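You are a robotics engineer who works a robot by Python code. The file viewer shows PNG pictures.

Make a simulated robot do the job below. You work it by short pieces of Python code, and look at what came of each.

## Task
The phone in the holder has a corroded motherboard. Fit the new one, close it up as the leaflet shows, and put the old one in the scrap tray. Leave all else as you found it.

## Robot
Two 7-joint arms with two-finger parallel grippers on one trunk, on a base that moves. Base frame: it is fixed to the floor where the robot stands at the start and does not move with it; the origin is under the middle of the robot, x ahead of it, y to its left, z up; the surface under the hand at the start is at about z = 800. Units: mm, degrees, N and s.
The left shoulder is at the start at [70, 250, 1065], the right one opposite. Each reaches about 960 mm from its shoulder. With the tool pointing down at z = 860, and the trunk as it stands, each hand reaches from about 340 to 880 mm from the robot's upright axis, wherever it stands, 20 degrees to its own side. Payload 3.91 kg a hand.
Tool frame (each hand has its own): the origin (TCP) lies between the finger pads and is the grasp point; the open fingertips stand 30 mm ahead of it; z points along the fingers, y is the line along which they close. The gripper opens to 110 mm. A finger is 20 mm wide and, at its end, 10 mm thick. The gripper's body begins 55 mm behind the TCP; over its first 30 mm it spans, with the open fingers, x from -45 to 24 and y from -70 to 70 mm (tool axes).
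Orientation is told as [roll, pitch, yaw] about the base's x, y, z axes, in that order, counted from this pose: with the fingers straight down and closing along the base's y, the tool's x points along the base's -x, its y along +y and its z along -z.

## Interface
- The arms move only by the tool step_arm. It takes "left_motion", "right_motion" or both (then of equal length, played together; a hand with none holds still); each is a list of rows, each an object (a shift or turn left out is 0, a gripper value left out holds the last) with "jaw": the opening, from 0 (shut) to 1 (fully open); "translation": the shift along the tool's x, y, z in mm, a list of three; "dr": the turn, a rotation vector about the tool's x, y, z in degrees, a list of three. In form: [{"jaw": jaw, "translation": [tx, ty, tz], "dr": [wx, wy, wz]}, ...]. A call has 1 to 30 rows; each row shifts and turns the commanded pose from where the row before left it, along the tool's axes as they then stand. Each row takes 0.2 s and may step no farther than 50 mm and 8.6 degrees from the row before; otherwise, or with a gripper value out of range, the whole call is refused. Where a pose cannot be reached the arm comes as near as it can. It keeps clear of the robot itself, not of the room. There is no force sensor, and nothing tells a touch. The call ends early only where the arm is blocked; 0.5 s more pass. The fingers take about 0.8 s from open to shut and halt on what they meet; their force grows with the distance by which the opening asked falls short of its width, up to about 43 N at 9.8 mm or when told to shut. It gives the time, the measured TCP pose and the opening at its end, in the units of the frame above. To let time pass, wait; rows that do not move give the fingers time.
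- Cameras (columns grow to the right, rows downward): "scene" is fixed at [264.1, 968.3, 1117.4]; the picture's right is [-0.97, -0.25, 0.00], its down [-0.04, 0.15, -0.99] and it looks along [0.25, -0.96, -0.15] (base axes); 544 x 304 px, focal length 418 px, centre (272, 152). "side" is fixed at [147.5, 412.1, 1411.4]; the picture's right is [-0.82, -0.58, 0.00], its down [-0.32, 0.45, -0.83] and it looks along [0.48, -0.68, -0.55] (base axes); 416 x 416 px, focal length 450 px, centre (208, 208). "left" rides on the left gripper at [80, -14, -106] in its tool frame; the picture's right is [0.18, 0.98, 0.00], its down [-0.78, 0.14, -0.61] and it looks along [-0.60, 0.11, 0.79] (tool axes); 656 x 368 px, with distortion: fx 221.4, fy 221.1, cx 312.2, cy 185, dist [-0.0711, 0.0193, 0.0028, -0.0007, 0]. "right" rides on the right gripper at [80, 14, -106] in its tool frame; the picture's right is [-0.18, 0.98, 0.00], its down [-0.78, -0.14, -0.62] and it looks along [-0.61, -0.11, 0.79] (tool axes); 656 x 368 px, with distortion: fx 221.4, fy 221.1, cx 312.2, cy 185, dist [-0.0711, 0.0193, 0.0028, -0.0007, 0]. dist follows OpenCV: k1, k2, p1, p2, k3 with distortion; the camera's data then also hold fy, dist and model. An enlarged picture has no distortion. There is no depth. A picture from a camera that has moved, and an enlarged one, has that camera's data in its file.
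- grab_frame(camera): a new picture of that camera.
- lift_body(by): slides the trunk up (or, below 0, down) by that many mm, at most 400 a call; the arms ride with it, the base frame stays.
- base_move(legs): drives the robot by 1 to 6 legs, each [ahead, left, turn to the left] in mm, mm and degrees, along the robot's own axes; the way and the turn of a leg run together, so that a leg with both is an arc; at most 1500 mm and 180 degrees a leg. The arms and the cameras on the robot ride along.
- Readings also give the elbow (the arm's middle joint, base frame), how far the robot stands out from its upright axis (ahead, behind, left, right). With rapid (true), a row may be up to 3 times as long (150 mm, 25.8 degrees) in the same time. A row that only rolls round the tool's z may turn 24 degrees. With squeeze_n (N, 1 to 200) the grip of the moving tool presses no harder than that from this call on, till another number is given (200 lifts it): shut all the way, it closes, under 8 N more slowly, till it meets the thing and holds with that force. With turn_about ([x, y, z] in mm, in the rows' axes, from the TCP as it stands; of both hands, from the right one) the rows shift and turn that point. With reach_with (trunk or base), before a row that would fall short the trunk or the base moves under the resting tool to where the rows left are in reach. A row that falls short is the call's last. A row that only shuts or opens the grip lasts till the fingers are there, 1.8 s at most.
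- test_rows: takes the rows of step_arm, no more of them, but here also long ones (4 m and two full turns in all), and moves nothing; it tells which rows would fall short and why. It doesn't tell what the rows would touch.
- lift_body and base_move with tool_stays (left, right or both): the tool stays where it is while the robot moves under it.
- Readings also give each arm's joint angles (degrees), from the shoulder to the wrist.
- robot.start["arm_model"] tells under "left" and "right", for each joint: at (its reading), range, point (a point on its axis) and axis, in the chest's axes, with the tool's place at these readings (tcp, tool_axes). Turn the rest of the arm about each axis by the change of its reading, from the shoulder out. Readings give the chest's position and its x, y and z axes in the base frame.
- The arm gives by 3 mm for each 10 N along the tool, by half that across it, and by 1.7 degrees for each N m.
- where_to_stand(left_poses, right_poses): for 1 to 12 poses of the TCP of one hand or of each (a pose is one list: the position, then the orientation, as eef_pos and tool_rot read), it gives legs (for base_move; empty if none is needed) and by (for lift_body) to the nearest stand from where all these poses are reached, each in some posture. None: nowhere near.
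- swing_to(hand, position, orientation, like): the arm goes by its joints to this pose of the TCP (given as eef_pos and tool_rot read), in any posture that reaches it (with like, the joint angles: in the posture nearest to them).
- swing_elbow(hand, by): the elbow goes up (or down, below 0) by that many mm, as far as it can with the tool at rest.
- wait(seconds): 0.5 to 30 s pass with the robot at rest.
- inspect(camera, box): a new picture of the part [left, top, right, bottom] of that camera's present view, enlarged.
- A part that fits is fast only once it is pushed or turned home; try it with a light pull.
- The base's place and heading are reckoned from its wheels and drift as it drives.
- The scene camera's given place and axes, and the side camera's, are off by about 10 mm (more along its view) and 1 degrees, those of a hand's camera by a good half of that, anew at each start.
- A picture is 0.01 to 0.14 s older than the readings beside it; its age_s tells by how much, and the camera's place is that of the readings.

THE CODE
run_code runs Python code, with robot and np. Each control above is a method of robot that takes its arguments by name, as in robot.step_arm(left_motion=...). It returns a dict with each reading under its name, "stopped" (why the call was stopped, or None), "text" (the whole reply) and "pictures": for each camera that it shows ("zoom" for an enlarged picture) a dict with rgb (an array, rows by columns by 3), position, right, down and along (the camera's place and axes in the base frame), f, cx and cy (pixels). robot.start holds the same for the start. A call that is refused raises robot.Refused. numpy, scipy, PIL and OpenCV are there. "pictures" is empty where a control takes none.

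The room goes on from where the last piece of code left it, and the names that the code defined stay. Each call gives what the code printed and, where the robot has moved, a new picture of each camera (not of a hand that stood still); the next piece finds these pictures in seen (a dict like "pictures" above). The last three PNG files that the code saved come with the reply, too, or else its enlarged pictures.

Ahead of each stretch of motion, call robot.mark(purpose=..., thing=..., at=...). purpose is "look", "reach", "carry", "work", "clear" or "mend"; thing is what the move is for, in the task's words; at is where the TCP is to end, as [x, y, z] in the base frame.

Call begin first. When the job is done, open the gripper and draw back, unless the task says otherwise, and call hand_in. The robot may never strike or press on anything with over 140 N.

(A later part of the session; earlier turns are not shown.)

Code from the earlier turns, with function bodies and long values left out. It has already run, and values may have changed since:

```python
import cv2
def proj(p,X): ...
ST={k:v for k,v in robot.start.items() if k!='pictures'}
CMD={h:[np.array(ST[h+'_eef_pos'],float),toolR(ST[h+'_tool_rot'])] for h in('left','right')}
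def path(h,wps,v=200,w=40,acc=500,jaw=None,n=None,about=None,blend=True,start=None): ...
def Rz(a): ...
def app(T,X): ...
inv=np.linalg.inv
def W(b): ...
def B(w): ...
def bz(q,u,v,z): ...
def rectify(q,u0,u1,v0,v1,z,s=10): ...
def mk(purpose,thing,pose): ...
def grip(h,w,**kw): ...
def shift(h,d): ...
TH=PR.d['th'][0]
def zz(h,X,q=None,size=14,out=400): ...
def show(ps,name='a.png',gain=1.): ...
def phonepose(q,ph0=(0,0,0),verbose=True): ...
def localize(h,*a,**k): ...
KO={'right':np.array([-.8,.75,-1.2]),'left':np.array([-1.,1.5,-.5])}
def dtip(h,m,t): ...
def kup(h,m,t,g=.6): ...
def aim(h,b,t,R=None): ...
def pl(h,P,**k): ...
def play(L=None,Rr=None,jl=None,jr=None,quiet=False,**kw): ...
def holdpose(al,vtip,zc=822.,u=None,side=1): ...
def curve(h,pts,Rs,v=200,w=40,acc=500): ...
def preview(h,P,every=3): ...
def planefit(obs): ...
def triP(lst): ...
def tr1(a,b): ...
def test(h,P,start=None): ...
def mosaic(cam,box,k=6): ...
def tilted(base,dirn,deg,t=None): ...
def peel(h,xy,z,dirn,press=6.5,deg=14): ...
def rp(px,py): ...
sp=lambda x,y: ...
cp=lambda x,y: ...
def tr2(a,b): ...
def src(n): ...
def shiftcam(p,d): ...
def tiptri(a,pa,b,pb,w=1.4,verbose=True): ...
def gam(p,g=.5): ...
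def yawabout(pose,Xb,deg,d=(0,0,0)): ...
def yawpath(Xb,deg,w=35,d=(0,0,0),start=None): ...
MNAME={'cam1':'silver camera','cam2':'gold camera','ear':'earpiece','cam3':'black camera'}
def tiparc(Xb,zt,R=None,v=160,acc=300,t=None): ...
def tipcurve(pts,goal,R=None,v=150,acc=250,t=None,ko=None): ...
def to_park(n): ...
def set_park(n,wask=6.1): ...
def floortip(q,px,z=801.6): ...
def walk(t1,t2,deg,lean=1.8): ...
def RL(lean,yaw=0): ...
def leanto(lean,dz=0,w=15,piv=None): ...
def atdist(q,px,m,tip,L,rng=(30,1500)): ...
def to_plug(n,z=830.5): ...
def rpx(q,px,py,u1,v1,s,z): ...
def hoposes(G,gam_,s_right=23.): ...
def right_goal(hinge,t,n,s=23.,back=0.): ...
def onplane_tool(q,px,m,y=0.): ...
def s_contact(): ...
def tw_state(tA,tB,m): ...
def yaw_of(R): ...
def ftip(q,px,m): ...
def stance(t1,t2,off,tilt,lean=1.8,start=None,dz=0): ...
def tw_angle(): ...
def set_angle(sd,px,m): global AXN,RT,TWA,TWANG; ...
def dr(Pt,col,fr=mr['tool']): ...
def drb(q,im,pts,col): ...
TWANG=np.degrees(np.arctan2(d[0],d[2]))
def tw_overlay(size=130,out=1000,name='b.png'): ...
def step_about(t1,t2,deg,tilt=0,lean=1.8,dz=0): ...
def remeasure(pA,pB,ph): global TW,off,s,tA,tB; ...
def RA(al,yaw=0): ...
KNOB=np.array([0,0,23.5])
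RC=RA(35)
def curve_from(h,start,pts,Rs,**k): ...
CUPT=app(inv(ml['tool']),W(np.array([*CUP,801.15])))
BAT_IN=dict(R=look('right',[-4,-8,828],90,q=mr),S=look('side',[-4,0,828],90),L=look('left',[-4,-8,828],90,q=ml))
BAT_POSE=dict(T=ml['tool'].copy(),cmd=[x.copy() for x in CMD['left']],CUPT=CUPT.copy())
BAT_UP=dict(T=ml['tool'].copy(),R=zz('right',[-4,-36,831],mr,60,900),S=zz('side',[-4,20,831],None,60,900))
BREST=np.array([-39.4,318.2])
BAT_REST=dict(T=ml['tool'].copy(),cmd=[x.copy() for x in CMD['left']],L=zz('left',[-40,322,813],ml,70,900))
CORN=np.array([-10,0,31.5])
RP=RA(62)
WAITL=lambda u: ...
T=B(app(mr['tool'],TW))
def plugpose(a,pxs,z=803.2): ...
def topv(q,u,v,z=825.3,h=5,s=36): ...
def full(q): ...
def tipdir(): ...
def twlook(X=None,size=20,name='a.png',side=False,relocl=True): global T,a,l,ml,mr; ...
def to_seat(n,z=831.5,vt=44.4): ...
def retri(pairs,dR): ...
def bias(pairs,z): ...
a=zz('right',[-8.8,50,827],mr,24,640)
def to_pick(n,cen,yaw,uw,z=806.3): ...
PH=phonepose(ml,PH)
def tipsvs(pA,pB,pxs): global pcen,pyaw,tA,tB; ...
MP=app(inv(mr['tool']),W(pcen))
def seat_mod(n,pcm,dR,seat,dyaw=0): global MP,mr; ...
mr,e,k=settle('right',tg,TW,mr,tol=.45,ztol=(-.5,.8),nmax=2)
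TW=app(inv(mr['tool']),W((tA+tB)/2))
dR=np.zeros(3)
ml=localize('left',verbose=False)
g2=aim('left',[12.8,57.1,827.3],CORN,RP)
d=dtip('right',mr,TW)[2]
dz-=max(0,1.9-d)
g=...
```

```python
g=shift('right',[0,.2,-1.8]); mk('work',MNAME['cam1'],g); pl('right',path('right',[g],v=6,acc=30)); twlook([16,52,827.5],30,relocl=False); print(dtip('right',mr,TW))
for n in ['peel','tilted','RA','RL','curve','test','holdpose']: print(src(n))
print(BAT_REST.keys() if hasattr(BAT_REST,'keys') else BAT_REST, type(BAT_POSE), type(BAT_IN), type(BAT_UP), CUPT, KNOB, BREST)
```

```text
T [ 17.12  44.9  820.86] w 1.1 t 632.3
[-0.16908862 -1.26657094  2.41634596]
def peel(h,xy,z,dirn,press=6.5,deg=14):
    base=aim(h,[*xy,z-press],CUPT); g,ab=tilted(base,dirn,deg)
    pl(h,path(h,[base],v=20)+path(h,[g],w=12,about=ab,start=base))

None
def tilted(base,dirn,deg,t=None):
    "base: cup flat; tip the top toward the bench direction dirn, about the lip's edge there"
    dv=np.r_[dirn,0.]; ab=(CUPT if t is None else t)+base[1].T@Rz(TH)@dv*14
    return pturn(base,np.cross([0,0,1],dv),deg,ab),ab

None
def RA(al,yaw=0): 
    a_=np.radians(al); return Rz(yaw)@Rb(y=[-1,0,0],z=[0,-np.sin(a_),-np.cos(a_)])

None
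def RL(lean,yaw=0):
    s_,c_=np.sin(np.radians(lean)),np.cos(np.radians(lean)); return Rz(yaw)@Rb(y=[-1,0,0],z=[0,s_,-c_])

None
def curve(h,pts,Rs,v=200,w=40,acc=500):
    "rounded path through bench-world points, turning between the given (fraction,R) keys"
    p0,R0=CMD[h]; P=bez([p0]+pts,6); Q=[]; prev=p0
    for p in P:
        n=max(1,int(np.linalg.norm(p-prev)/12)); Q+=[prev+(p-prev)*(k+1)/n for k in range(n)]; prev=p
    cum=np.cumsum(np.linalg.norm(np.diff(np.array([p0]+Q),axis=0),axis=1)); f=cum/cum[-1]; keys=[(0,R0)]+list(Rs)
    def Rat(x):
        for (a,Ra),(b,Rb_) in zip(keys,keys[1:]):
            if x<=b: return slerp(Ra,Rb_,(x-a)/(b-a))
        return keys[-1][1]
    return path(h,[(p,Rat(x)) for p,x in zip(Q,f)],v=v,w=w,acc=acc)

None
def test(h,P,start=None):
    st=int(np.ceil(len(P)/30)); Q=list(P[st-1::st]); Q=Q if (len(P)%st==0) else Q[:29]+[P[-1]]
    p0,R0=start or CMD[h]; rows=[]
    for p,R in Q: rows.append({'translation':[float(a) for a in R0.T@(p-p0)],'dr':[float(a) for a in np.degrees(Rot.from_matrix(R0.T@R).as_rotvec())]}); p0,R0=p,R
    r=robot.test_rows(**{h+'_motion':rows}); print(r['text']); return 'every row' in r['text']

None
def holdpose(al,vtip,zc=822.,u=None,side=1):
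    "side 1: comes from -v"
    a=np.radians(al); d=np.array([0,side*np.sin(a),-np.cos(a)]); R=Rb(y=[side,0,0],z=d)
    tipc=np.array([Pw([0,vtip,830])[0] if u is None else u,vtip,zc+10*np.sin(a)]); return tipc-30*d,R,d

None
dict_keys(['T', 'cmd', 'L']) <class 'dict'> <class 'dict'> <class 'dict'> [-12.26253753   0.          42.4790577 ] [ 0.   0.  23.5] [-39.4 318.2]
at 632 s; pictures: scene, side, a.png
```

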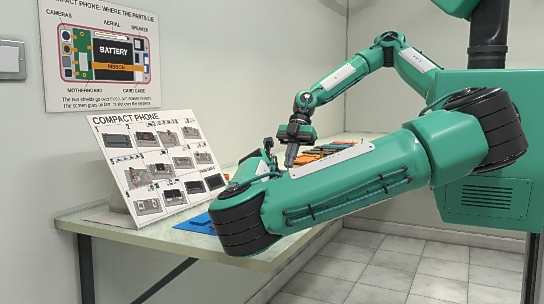

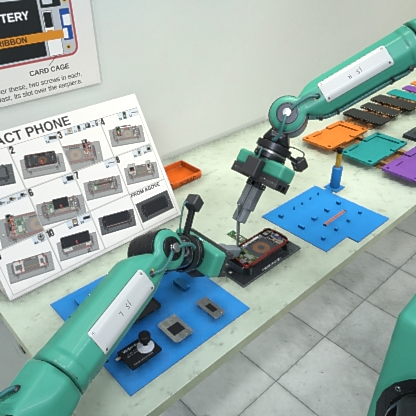

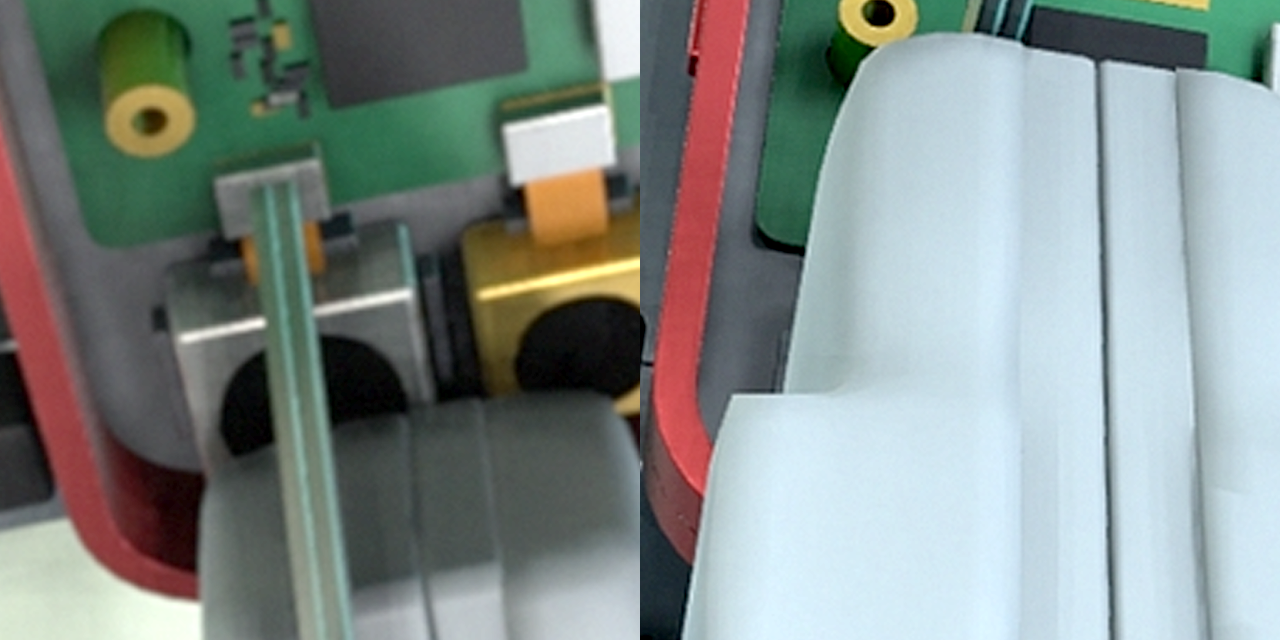

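```python
tp=bz(a,276,189,826.75)+[0,.65,0]; print(tp, TW)
TW=app(inv(mr['tool']),W(tp)); print(TW); TW[1]=-.2
sd=tw_overlay(); print(phonepose(mr,PH))
for nm,D in (('POSE',BAT_POSE),('IN',BAT_IN),('UP',BAT_UP),('REST',BAT_REST)):
    print(nm,{k:(type(v).__name__) for k,v in D.items()})
    if 'T' in D: print(B(app(D['T'],CUPT)).round(2),yaw_of(D['T'][:3,:3]))
    if 'cmd' in D: print('cmd',B(D['cmd'][0]+D['cmd'][1]@CUPT).round(2))
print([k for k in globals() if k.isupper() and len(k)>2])
```

```text
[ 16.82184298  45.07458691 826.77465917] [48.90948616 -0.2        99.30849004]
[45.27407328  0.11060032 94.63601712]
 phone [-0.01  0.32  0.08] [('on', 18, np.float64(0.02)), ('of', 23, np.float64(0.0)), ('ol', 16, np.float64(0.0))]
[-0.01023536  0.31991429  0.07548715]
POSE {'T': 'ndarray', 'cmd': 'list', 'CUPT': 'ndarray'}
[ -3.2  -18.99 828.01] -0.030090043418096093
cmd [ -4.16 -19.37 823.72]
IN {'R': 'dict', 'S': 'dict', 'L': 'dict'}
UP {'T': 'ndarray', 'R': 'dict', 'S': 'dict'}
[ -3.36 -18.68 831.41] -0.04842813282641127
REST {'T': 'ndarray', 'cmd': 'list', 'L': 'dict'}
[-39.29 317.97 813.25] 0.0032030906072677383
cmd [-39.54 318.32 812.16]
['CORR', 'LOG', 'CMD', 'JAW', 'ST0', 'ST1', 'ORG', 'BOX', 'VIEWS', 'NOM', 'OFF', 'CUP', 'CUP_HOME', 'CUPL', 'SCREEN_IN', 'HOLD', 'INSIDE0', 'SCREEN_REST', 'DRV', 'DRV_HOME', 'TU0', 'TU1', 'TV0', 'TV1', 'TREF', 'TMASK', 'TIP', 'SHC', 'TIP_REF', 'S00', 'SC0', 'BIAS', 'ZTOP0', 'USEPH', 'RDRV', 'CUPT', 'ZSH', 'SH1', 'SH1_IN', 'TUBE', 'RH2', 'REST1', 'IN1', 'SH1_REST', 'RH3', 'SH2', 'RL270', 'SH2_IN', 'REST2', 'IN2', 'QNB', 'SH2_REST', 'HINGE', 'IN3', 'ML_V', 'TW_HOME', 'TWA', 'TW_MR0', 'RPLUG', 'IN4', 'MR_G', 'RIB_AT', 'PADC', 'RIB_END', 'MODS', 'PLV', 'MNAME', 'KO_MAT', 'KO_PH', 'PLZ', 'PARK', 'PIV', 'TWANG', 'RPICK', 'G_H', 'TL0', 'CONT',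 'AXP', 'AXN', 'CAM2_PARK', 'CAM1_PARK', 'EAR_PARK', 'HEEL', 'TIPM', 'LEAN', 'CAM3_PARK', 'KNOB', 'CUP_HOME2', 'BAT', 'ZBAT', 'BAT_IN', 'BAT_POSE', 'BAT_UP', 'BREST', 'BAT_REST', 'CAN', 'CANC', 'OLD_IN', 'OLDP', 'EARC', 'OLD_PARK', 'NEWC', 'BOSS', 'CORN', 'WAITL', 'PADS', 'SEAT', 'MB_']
at 632 s; pictures: b.png
```

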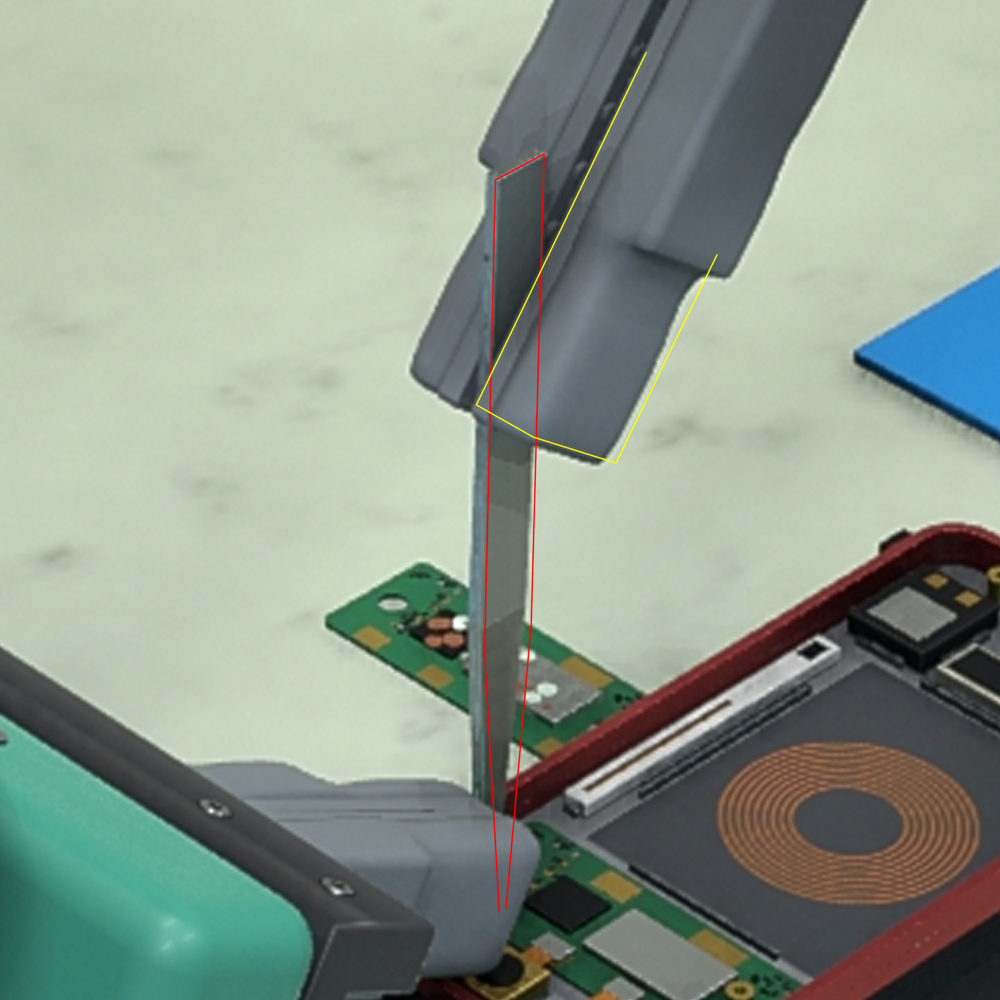

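```python
set_angle(sd,(490,177),mr)
def fit(im,h=420): return cv2.resize(im,(int(im.shape[1]*h/im.shape[0]),h),interpolation=cv2.INTER_AREA)
print({k:(v['rgb'].shape,B(v['position']).round(0)) for k,v in BAT_IN.items()},BAT_REST['L']['rgb'].shape, {k:v['rgb'].shape for k,v in BAT_UP.items() if k!='T'})
show([fit(BAT_IN[k]['rgb']) for k in 'RSL'],'a.png'); show([fit(BAT_UP['R']['rgb']),fit(BAT_UP['S']['rgb']),fit(BAT_REST['L']['rgb'])],'b.png')
sb=zz('side',[-39,335,812],None,130,900); show([sb['rgb']],'c.png')
```

```text
heel [-27.7   0.    2. ] L 117.9 angle 36.1 s 28.8 axis x -1.8
{'R': ((373, 656, 3), array([  -9., -195.,  989.])), 'S': ((416, 416, 3), array([-472.,  578., 1406.])), 'L': ((373, 656, 3), array([  12.,  -13., 1016.]))} (900, 900, 3) {'R': (900, 900, 3), 'S': (900, 900, 3)}
at 632 s; pictures: a.png, b.png, c.png
```

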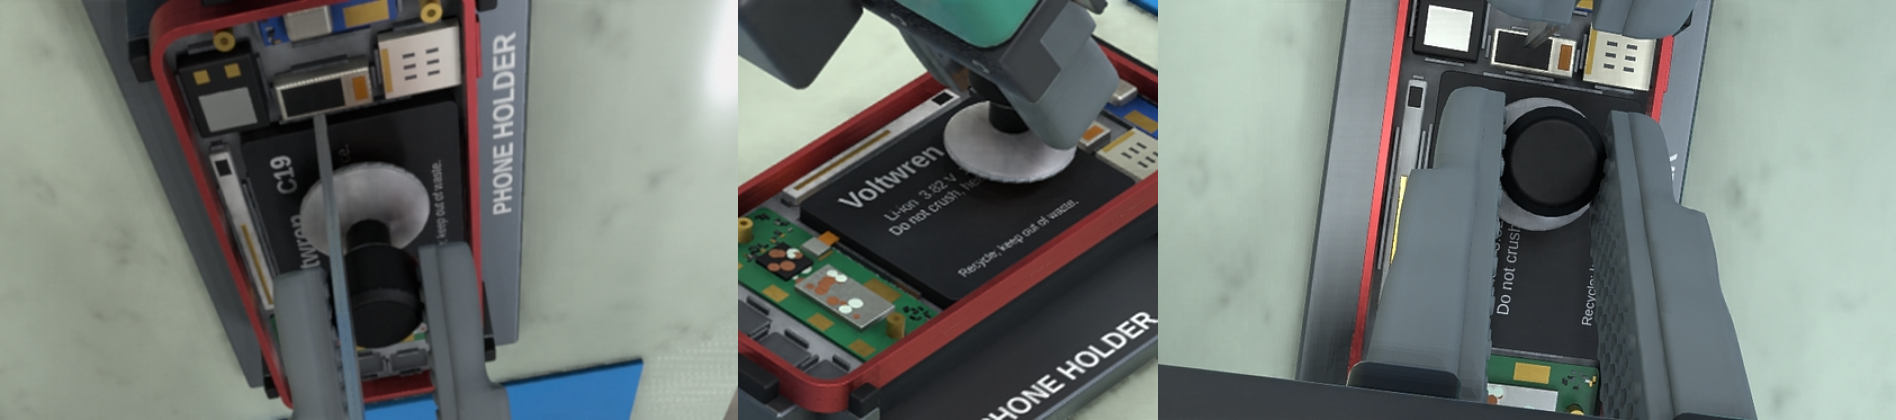

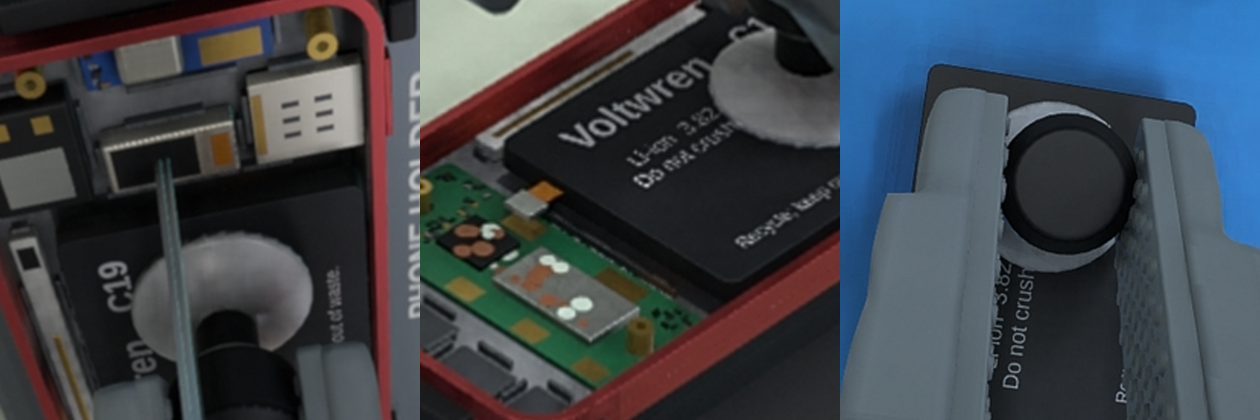

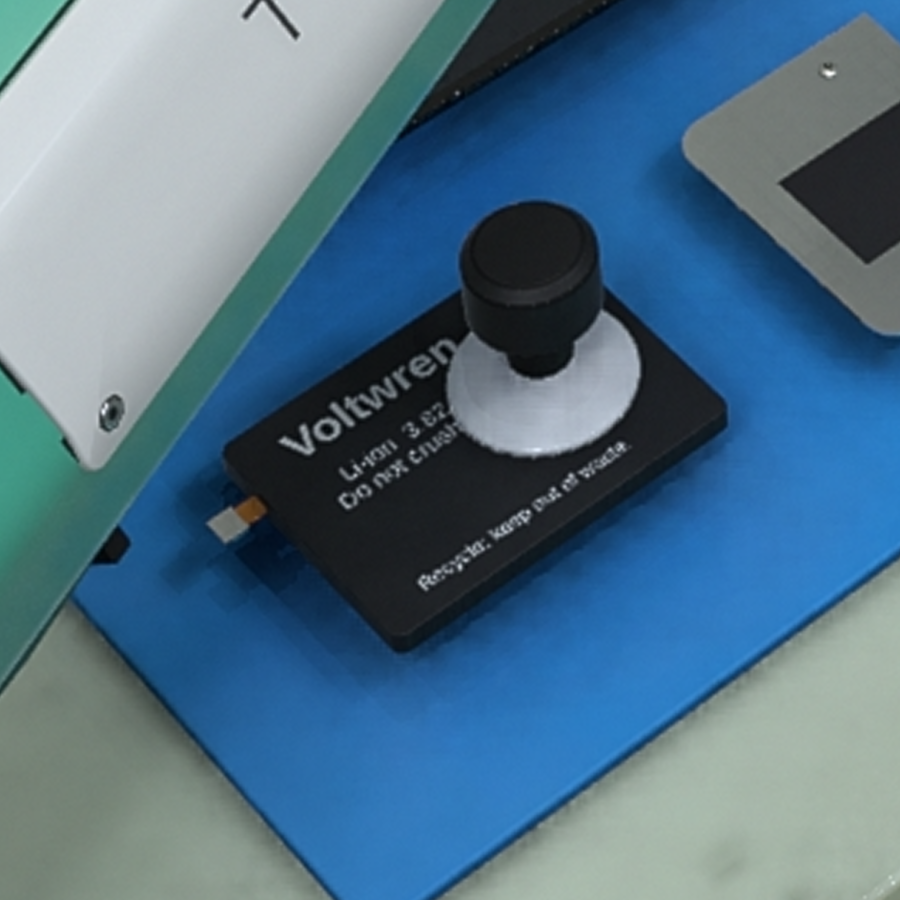

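```python
im=sb['rgb'].copy()
def drw(im,q,Pb,col=(255,0,0),closed=True):
    pts=np.array([proj(q,W(p)) for p in Pb]); cv2.polylines(im,[np.round(pts*16).astype(np.int32)],closed,col,1,cv2.LINE_AA,4)
def circ(c,r,z): return [[c[0]+r*np.cos(t),c[1]+r*np.sin(t),z] for t in np.linspace(0,2*np.pi,40)]
c0=np.array([-39.3,318.0]); drw(im,sb,circ(c0,14,813.6)); drw(im,sb,circ(c0,10,841.5))
d=c0-[-3.2,-19.0]; drw(im,sb,[[-26.5+d[0],-37+d[1],813.2],[18.6+d[0],-37+d[1],813.2],[18.6+d[0],23+d[1],813.2],[-26.5+d[0],23+d[1],813.2]],(0,255,0))
show([im],'a.png')
KO['left']=np.array([.25,-.35,.3]); gL=aim('left',[-39.3,318.0,813.3],CUPT,RC)
p0=CMD['left'][0]; up=lambda g,d:g[0]+Rz(TH)@np.array(d,float)
PL=curve('left',[up(CMD['left'],[0,3,14]),up(CMD['left'],[-5,50,45]),up(gL,[0,-20,55]),up(gL,[0,0,30]),gL[0]],[(.12,RP),(.75,RC),(1,RC)],v=180,acc=300,w=40)
print([B(p+R@np.array([0,0,30.])).round(0).tolist() for p,R in PL]); test('left',PL)
c=B(app(mr['tool'],TW)); PR_,gR=tipcurve([[c[0],c[1]-1,846],[8,-5,850]],[1.5,-58,850],R=RL(TWANG+.5),ko=[-.3,-.4,-.2],v=100,acc=200)
print([B(p+R@TW).round(0).tolist() for p,R in PR_]); test('right',PR_)
```

```text
[[13.0, 54.0, 842.0], [12.0, 64.0, 855.0], [9.0, 89.0, 870.0], [3.0, 123.0, 879.0], [-6.0, 159.0, 880.0], [-15.0, 194.0, 881.0], [-23.0, 230.0, 882.0], [-32.0, 267.0, 883.0], [-39.0, 300.0, 878.0], [-40.0, 314.0, 853.0], [-40.0, 315.0, 836.0], [-40.0, 315.0, 830.0]]
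every row is in reach
[[17.0, 46.0, 828.0], [17.0, 44.0, 839.0], [15.0, 31.0, 847.0], [11.0, 12.0, 849.0], [8.0, -7.0, 850.0], [6.0, -26.0, 850.0], [4.0, -43.0, 850.0], [2.0, -54.0, 850.0], [2.0, -58.0, 850.0]]
every row is in reach
at 632 s; pictures: scene, side, a.png
```

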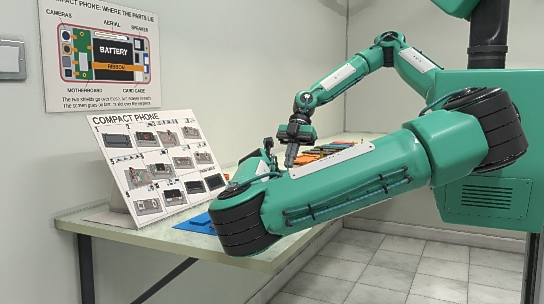

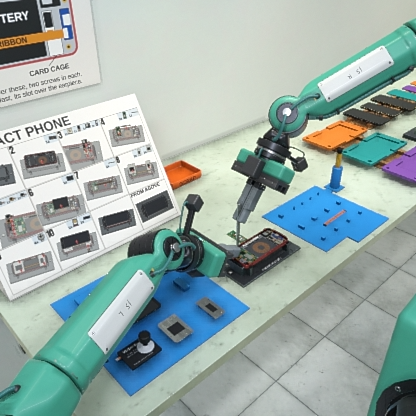

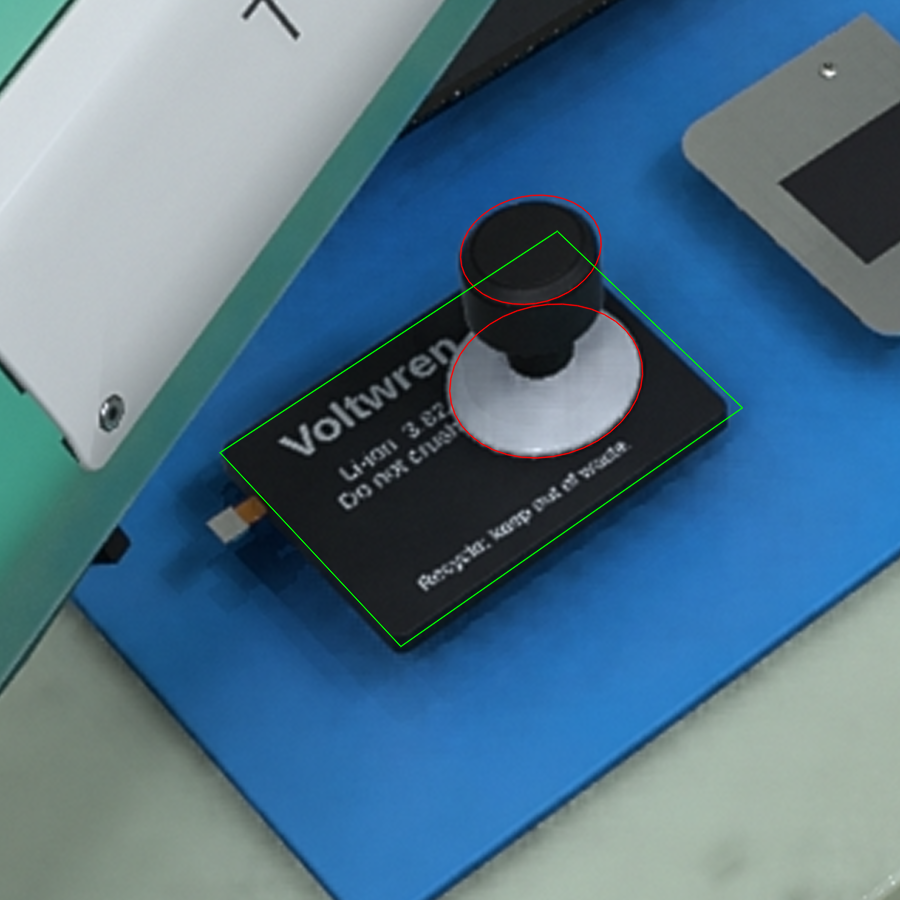

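```python
PL=[tuple(CMD['left'])]+curve('left',[up(CMD['left'],[0,4,13]),up(CMD['left'],[-5,50,45]),up(gL,[0,-20,55]),up(gL,[0,0,32]),gL[0]],[(.12,RP),(.75,RC),(1,RC)],v=160,acc=220,w=40)
mk('reach','suction cup on the battery',gL); play(PL,PR_,jl=[0,0,0,0,30],quiet=True)
ml=localize('left'); print(B(app(ml['tool'],CUPT)).round(2),ST['left_width'])
l=zz('left',[-39.3,318,825],ml,70,700); s2=zz('side',[-39.3,325,820],None,100,700); show([gam(l,.7),gam(s2,.7)],'a.png')
```

```text
left loc n 4 0 5 med 0.02 None 0.08 sd 0.1 B [-39.42 330.68 856.48] -cmd [ 0.14 -1.93  1.67] [-0.18  0.23  0.19]
[-39.57 316.22 814.7 ] 30.0
at 636 s; pictures: scene, right, left, side, a.png
```

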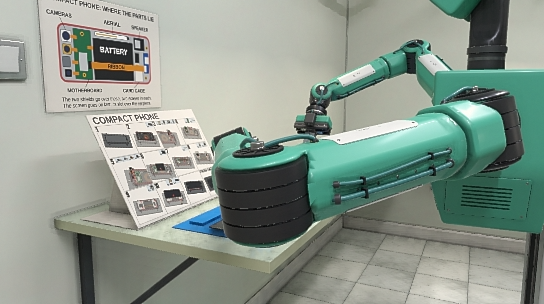

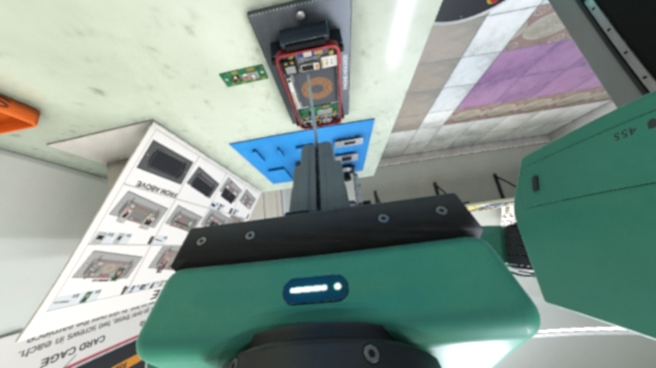

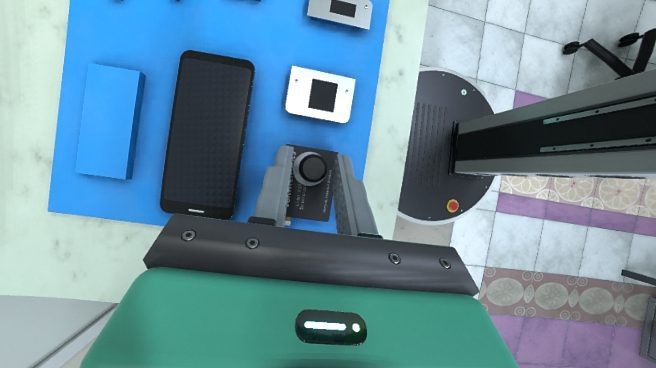

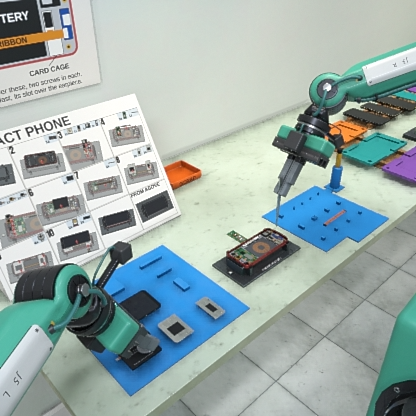

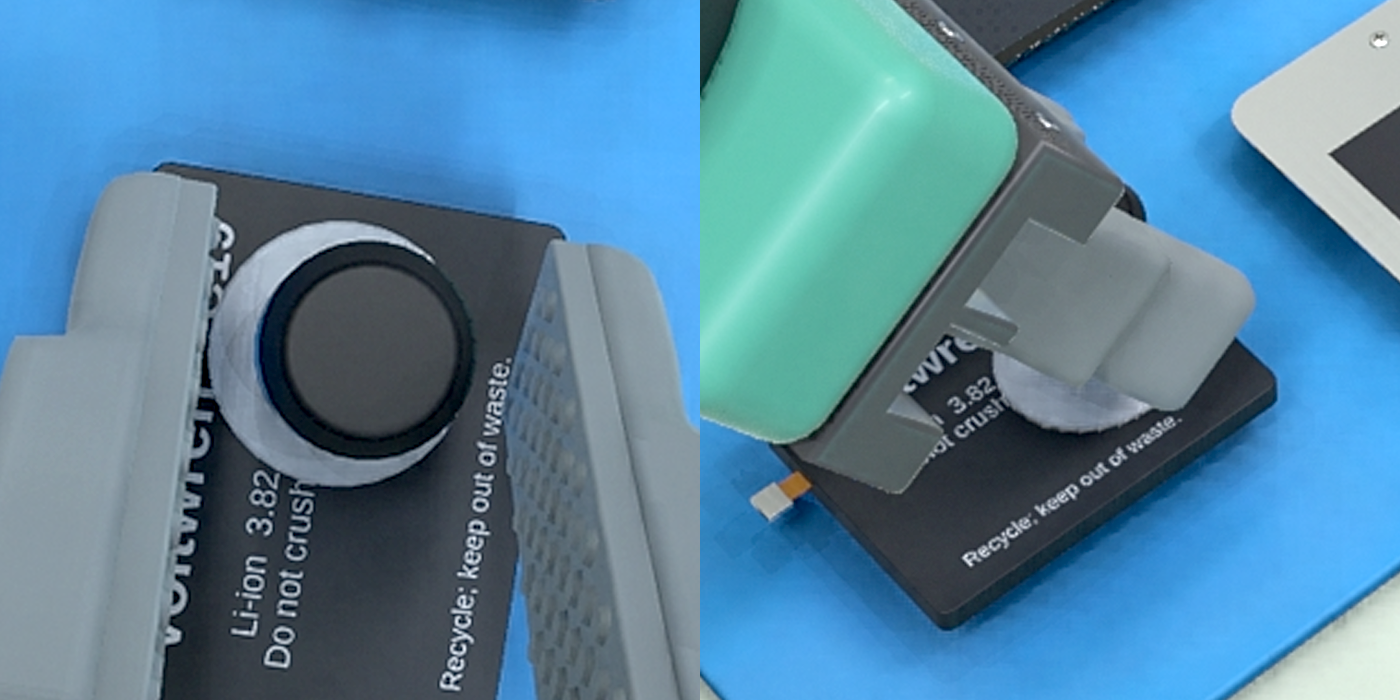

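```python
print(bz(l,373,347,843.2),bz(l,342,353,813.8))
kup('left',ml,CUPT,.9); g=aim('left',[-39.3,318.0,813.3],CUPT,RC); mk('reach','suction cup on the battery',g)
pl('left',[g,g],jl=26); grip('left',0,squeeze_n=200,quiet=True)
ml=localize('left'); print(B(app(ml['tool'],CUPT)).round(2),ST['left_width'])
l=zz('left',[-39.3,318,825],ml,70,700); s2=zz('side',[-39.3,325,820],None,100,700); show([gam(l,.7),gam(s2,.7)],'a.png')
```

```text
[-39.44881402 318.00018083 843.36698429] [-39.61418308 318.09686054 813.96702171]
left loc n 4 0 5 med 0.02 None 0.09 sd 0.09 B [-39.91 332.94 855.85] -cmd [-0.55 -1.25  2.26] [0.02 0.08 0.21]
[-39.94 318.63 814.01] 18.7
at 638 s; pictures: scene, left, side, a.png
```

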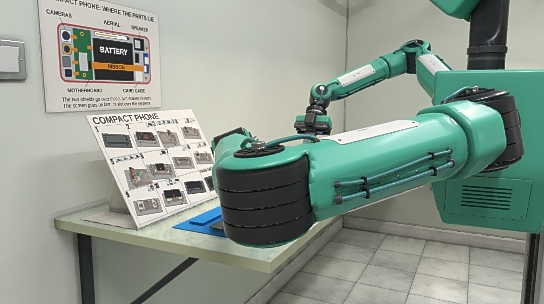

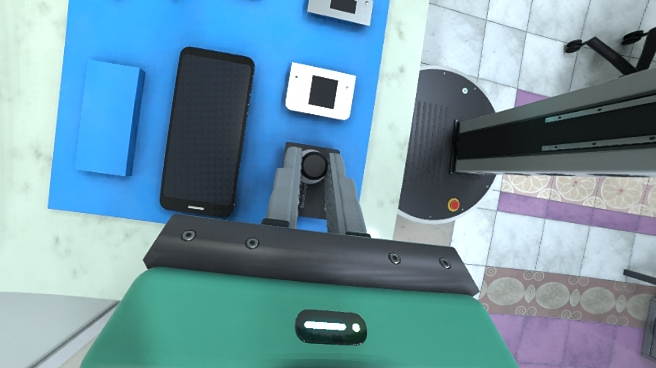

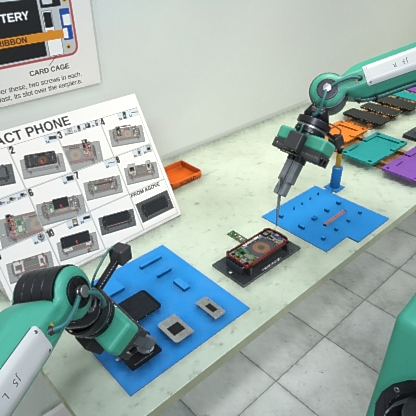

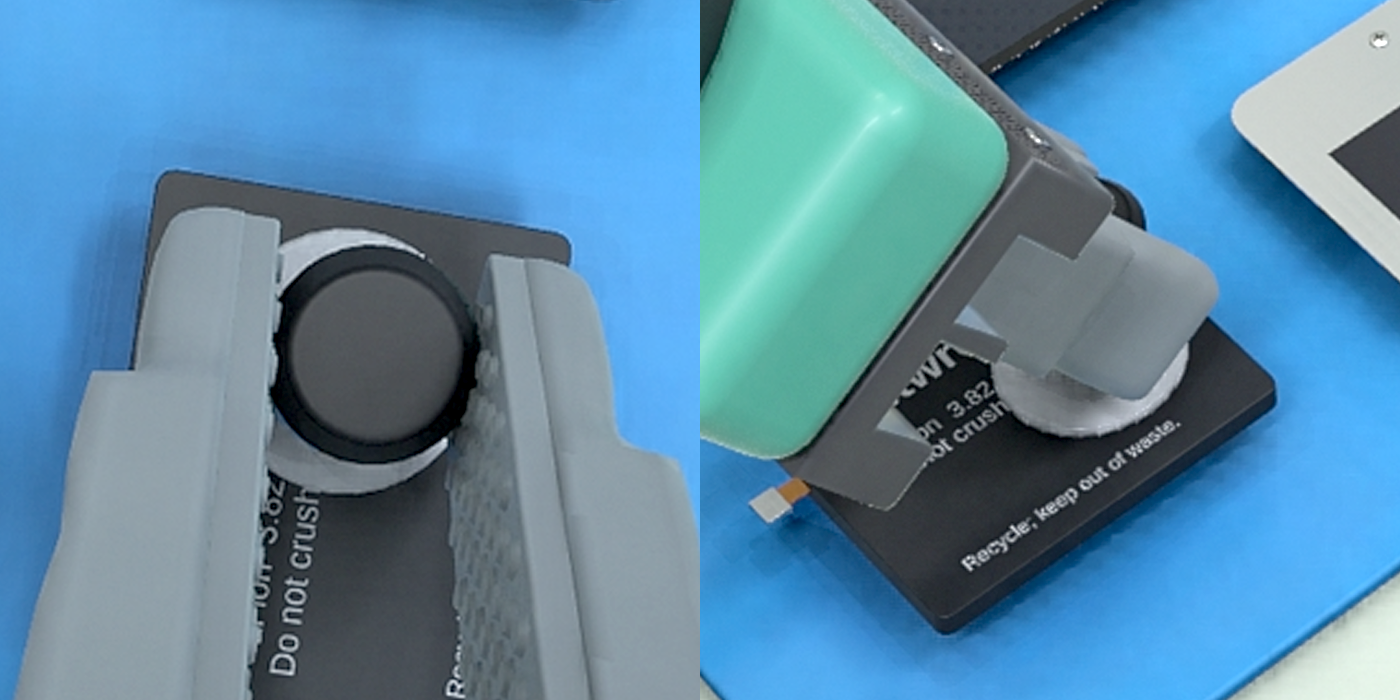

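```python
kc=bz(l,376,349,843.2); print(kc)
print([bz(l,*p,813.2).round(2) for p in [(170,170),(562,232),(156,186),(133,366),(571,246)]])
CUPT_OLD=CUPT.copy(); CUPT=app(inv(ml['tool']),W([kc[0],kc[1],813.25])); print(CUPT); CUPT[1]=0
BG={'T':ml['tool'].copy(),'L':l}
kup('left',ml,CUPT,.6)
g=shift('left',[0,0,9]); mk('carry','battery',g); pl('left',path('left',[g],v=25,acc=80))
ml=localize('left'); l=zz('left',[-39.3,318,833],ml,70,700); s2=zz('side',[-39.3,325,825],None,100,700); show([gam(l,.7),gam(s2,.7)],'a.png')
```

```text
[-39.82749067 318.3257882  843.36713513]
[array([-18.78, 301.86, 813.36]), array([-61.18, 301.39, 813.36]), array([-17.58, 303.75, 813.36]), array([-17.94, 322.76, 813.37]), array([-62.4 , 302.71, 813.36])]
[-12.44646639  -0.1177873   43.2792807 ]
left loc n 4 0 4 med 0.02 None 0.1 sd 0.1 B [-38.81 333.19 863.95] -cmd [ 0.54 -0.99  1.32] [-0.    0.11  0.21]
at 639 s; pictures: scene, left, side, a.png
```

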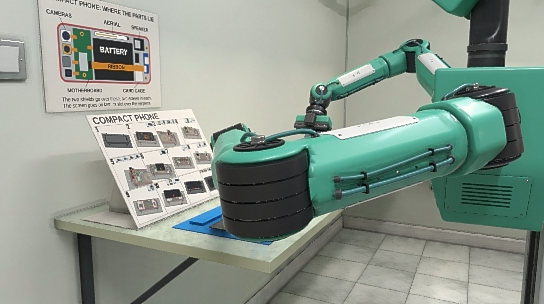

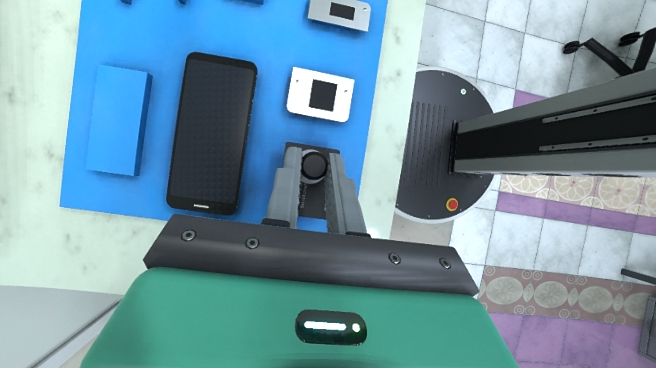

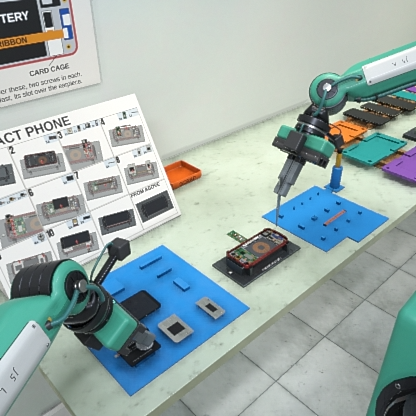

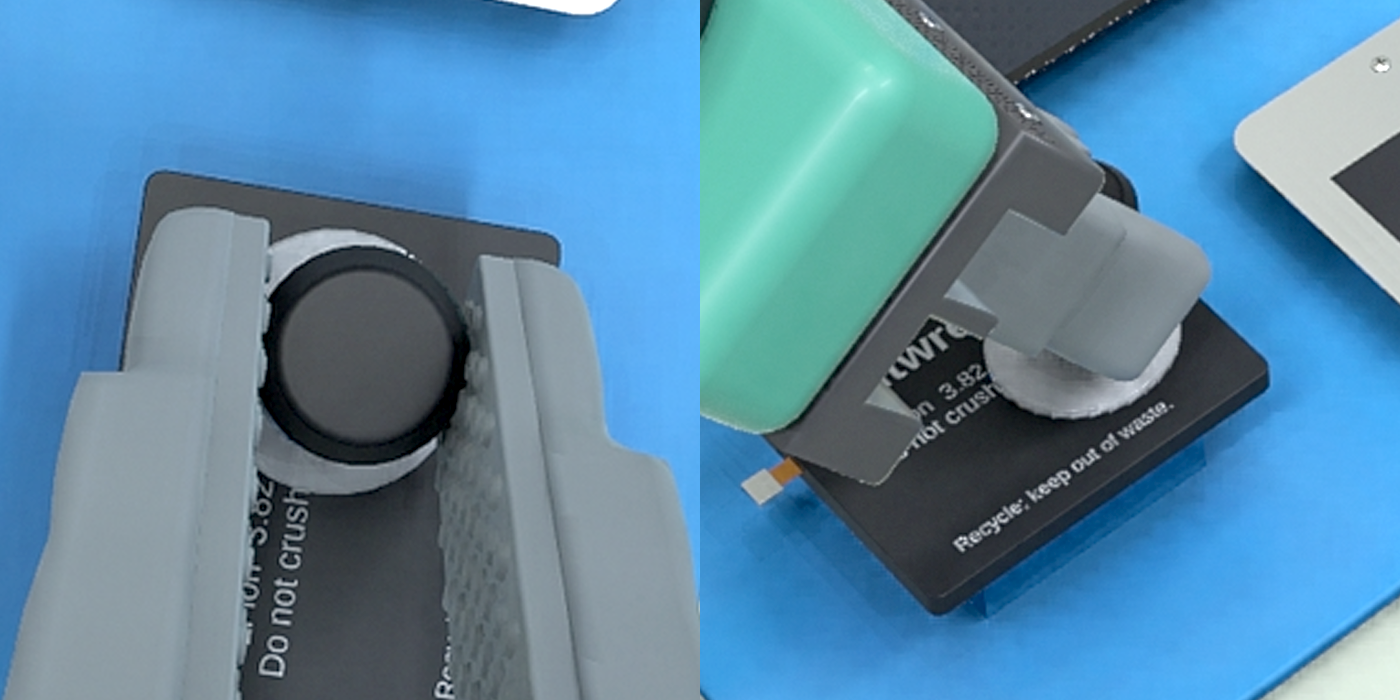

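```python
KO['left']=np.array([.6,.2,.3]); gL=aim('left',[-3.2,-18.8,836.5],CUPT,RC)
PL=curve('left',[up(CMD['left'],[0,-5,32]),up(gL,[-8,100,20]),up(gL,[0,0,18]),gL[0]],[(1,RC)],v=150,acc=200,w=40)
print([B(p+R@CUPT).round(0).tolist() for p,R in PL])
if test('left',PL):
    mk('carry','battery',gL); pl('left',PL)
    ml=localize('left'); mr=localize('right'); print(B(app(ml['tool'],CUPT)).round(2),yaw_of(ml['tool'][:3,:3]))
    l=zz('left',[-3.2,-25,832],ml,64,700); a=zz('right',[-3.2,-30,830],mr,64,700); s2=zz('side',[-3.2,5,830],None,80,900); show([gam(a,.7),gam(l,.7)],'a.png'); show([gam(s2,.7)],'b.png')
```

```text
[[-39.0, 319.0, 824.0], [-39.0, 317.0, 835.0], [-39.0, 308.0, 850.0], [-36.0, 283.0, 853.0], [-32.0, 254.0, 853.0], [-29.0, 226.0, 854.0], [-26.0, 197.0, 854.0], [-22.0, 168.0, 855.0], [-19.0, 140.0, 855.0], [-15.0, 111.0, 856.0], [-12.0, 83.0, 856.0], [-10.0, 54.0, 856.0], [-7.0, 25.0, 855.0], [-5.0, -0.0, 855.0], [-4.0, -17.0, 851.0], [-4.0, -19.0, 840.0], [-4.0, -19.0, 836.0]]
every row is in reach
left loc n 11 3 60 med 0.06 0.26 0.09 sd 0.1 B [ -4.5   -5.91 879.23] -cmd [-0.72 -1.51  0.47] [0.06 0.11 0.17]
right loc n 10 4 67 med 0.09 0.06 0.09 sd 0.08 B [  2.32 -77.43 952.96] -cmd [ 0.75  0.23 -0.24] [-0.34  0.16  0.32]
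[ -4.56 -20.5  836.62] 0.1755868664404793
at 643 s; pictures: scene, left, side, a.png, b.png
```

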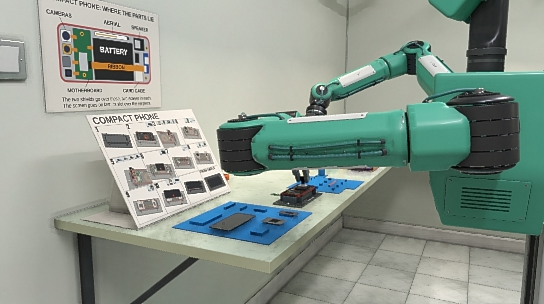

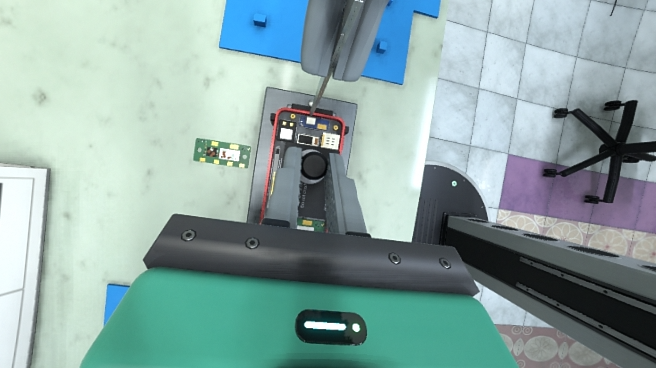

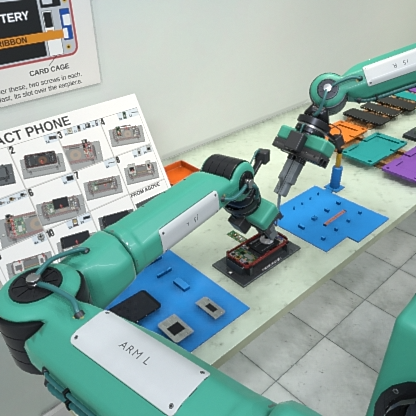

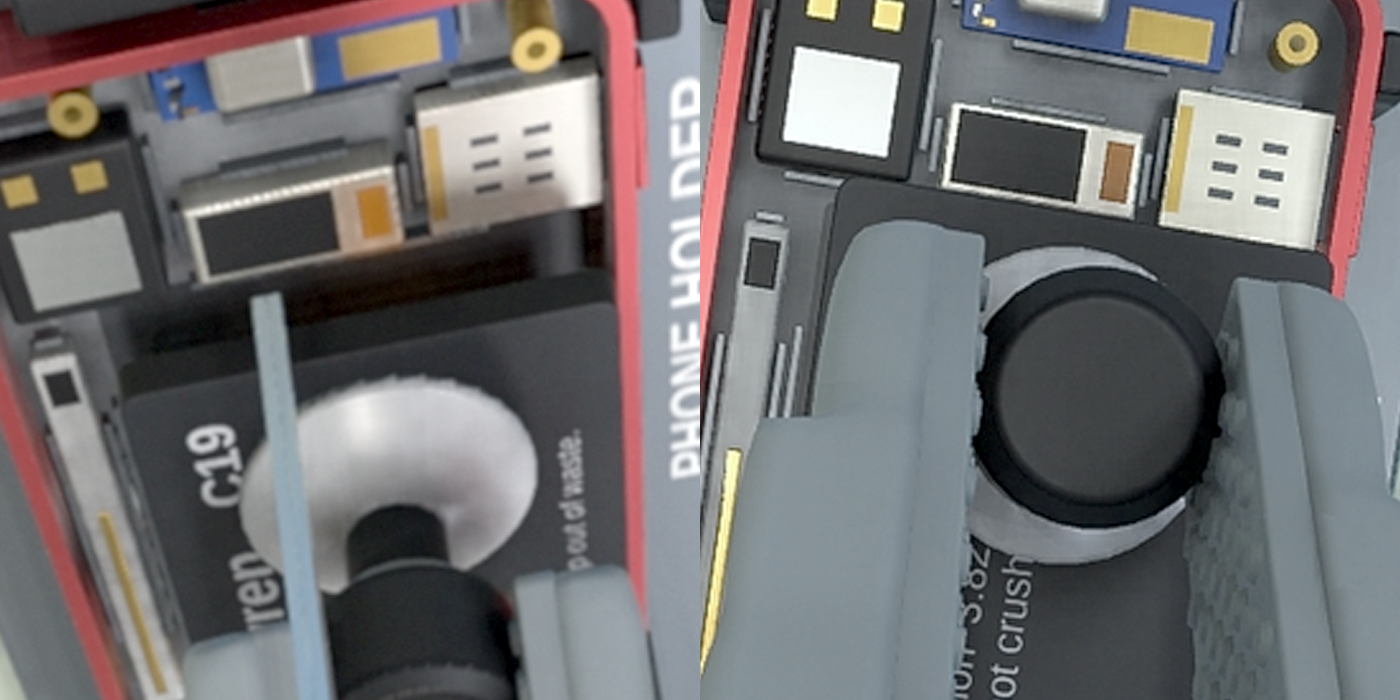

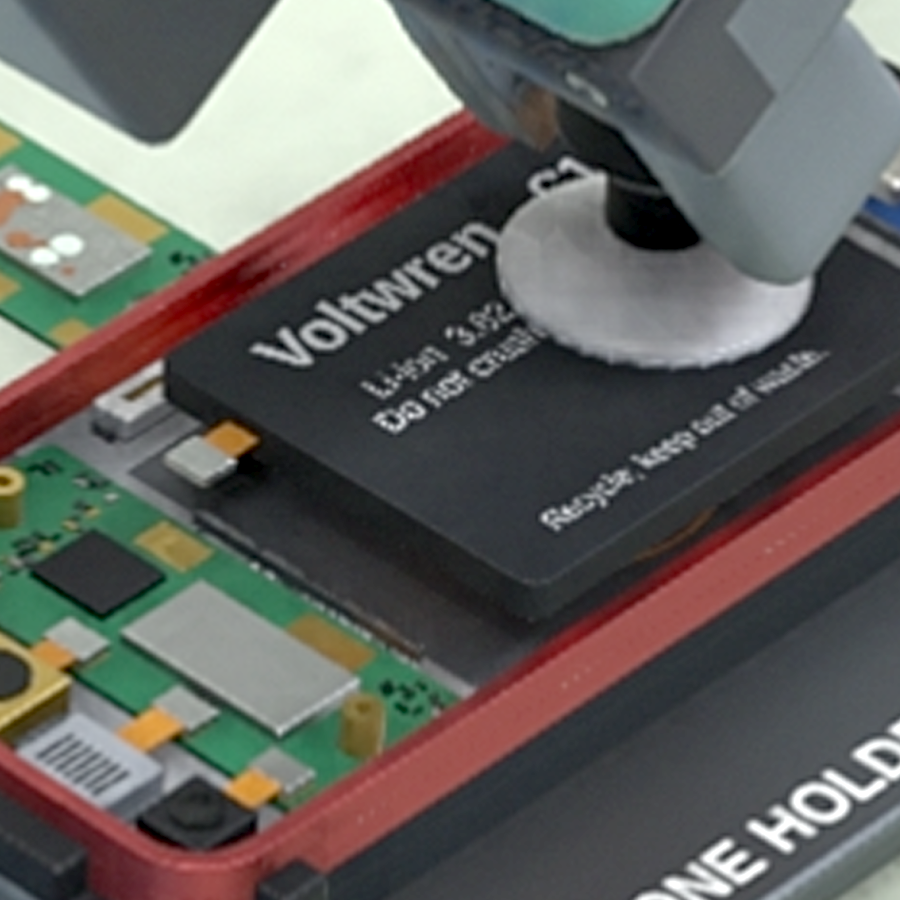

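```python
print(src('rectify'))
q0=BAT_IN['L']; print(q0['rgb'].shape,q0['f'],q0['cx'],q0['cy'])
zt=B(app(ml['tool'],CUPT))[2]
now=np.array([bz(l,*p,zt) for p in [(158,180),(612,250),(134,197),(108,330),(633,270)]]); print(now.round(2)); e=now[0]-now[1]; print(np.degrees(np.arctan2(e[1],e[0])))
im=cv2.resize(q0['rgb'],None,fx=2,fy=2,interpolation=cv2.INTER_CUBIC); show([gam(im,.6)],'a.png')
```

```text
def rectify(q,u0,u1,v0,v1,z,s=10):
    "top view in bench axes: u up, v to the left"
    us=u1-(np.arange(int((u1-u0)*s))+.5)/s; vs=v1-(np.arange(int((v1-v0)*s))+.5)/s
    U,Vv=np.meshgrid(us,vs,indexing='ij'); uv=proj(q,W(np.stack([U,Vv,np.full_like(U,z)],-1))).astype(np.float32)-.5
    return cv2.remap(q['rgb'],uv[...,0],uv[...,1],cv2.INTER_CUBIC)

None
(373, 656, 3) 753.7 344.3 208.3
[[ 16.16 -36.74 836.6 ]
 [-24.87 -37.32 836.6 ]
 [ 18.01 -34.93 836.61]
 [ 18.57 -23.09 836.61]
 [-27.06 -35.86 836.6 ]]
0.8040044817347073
at 643 s; pictures: a.png
```

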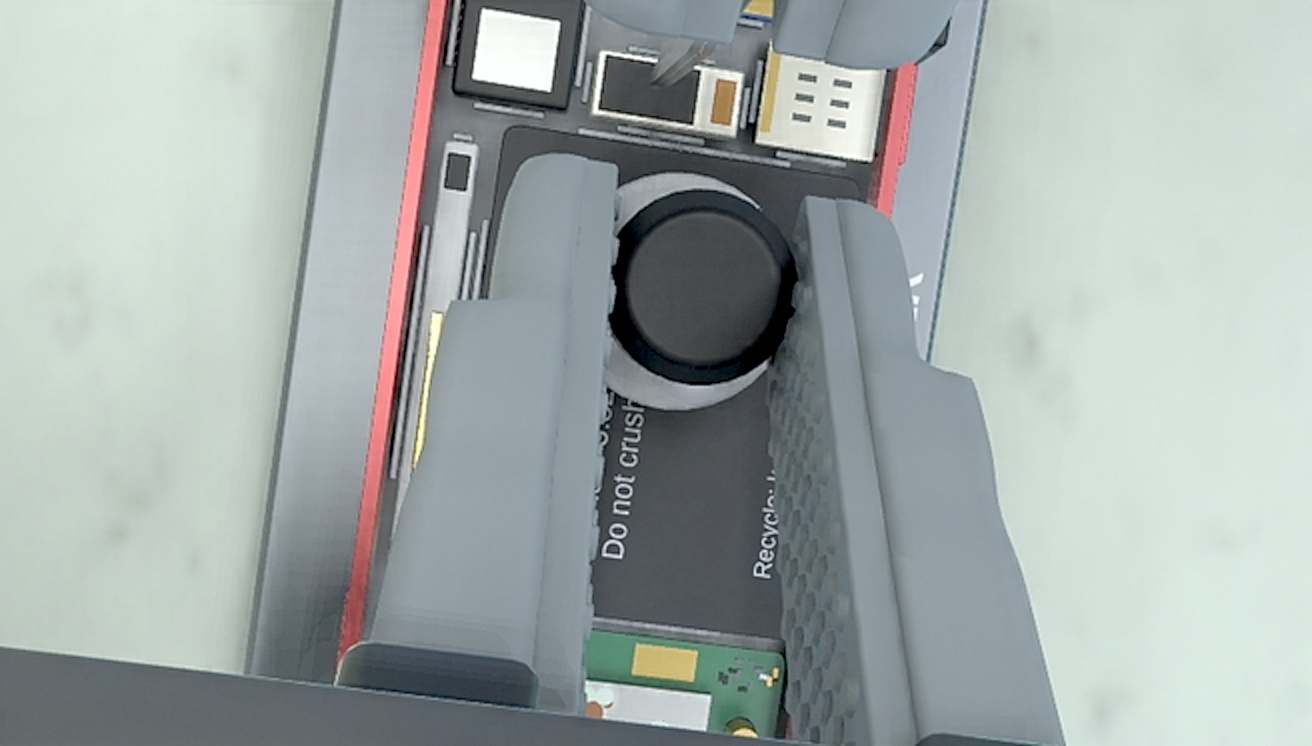

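```python
lw=zz('left',[-3.2,-6,836],ml,84,1000)
cu=B(app(ml['tool'],CUPT)); dd=cu[:2]-[-3.2,-18.99]
A=rectify(q0,-32,24,-42,28,828.1,10); Bm=rectify(lw,-32+dd[0],24+dd[0],-42+dd[1],28+dd[1],cu[2]+.05,10)
show([gam(A,.6),gam(Bm,.6)],'a.png')
def tm(u0,u1,v0,v1,r=15):
    i0,i1=int((24-u1)*10),int((24-u0)*10); j0,j1=int((28-v1)*10),int((28-v0)*10)
    g=lambda x:cv2.cvtColor(x,cv2.COLOR_RGB2GRAY).astype(np.float32)
    Rr=cv2.matchTemplate(g(Bm)[i0-r:i1+r,j0-r:j1+r],g(A)[i0:i1,j0:j1],cv2.TM_CCOEFF_NORMED); i,j=np.unravel_index(Rr.argmax(),Rr.shape)
    print((u0,u1,v0,v1),'shift u',-(i-r)/10,'v',-(j-r)/10,Rr.max().round(2))
tm(-3,3,6,16); tm(-3,3,-2,6); tm(-23,-18,8,17); tm(14,21,-39,-33.5)
```

```text
(-3, 3, 6, 16) shift u 0.1 v 0.4 0.83
(-3, 3, -2, 6) shift u 0.1 v 0.4 0.76
(-23, -18, 8, 17) shift u 0.0 v 0.4 0.71
(14, 21, -39, -33.5) shift u 0.6 v -1.5 0.08
at 643 s; pictures: a.png
```

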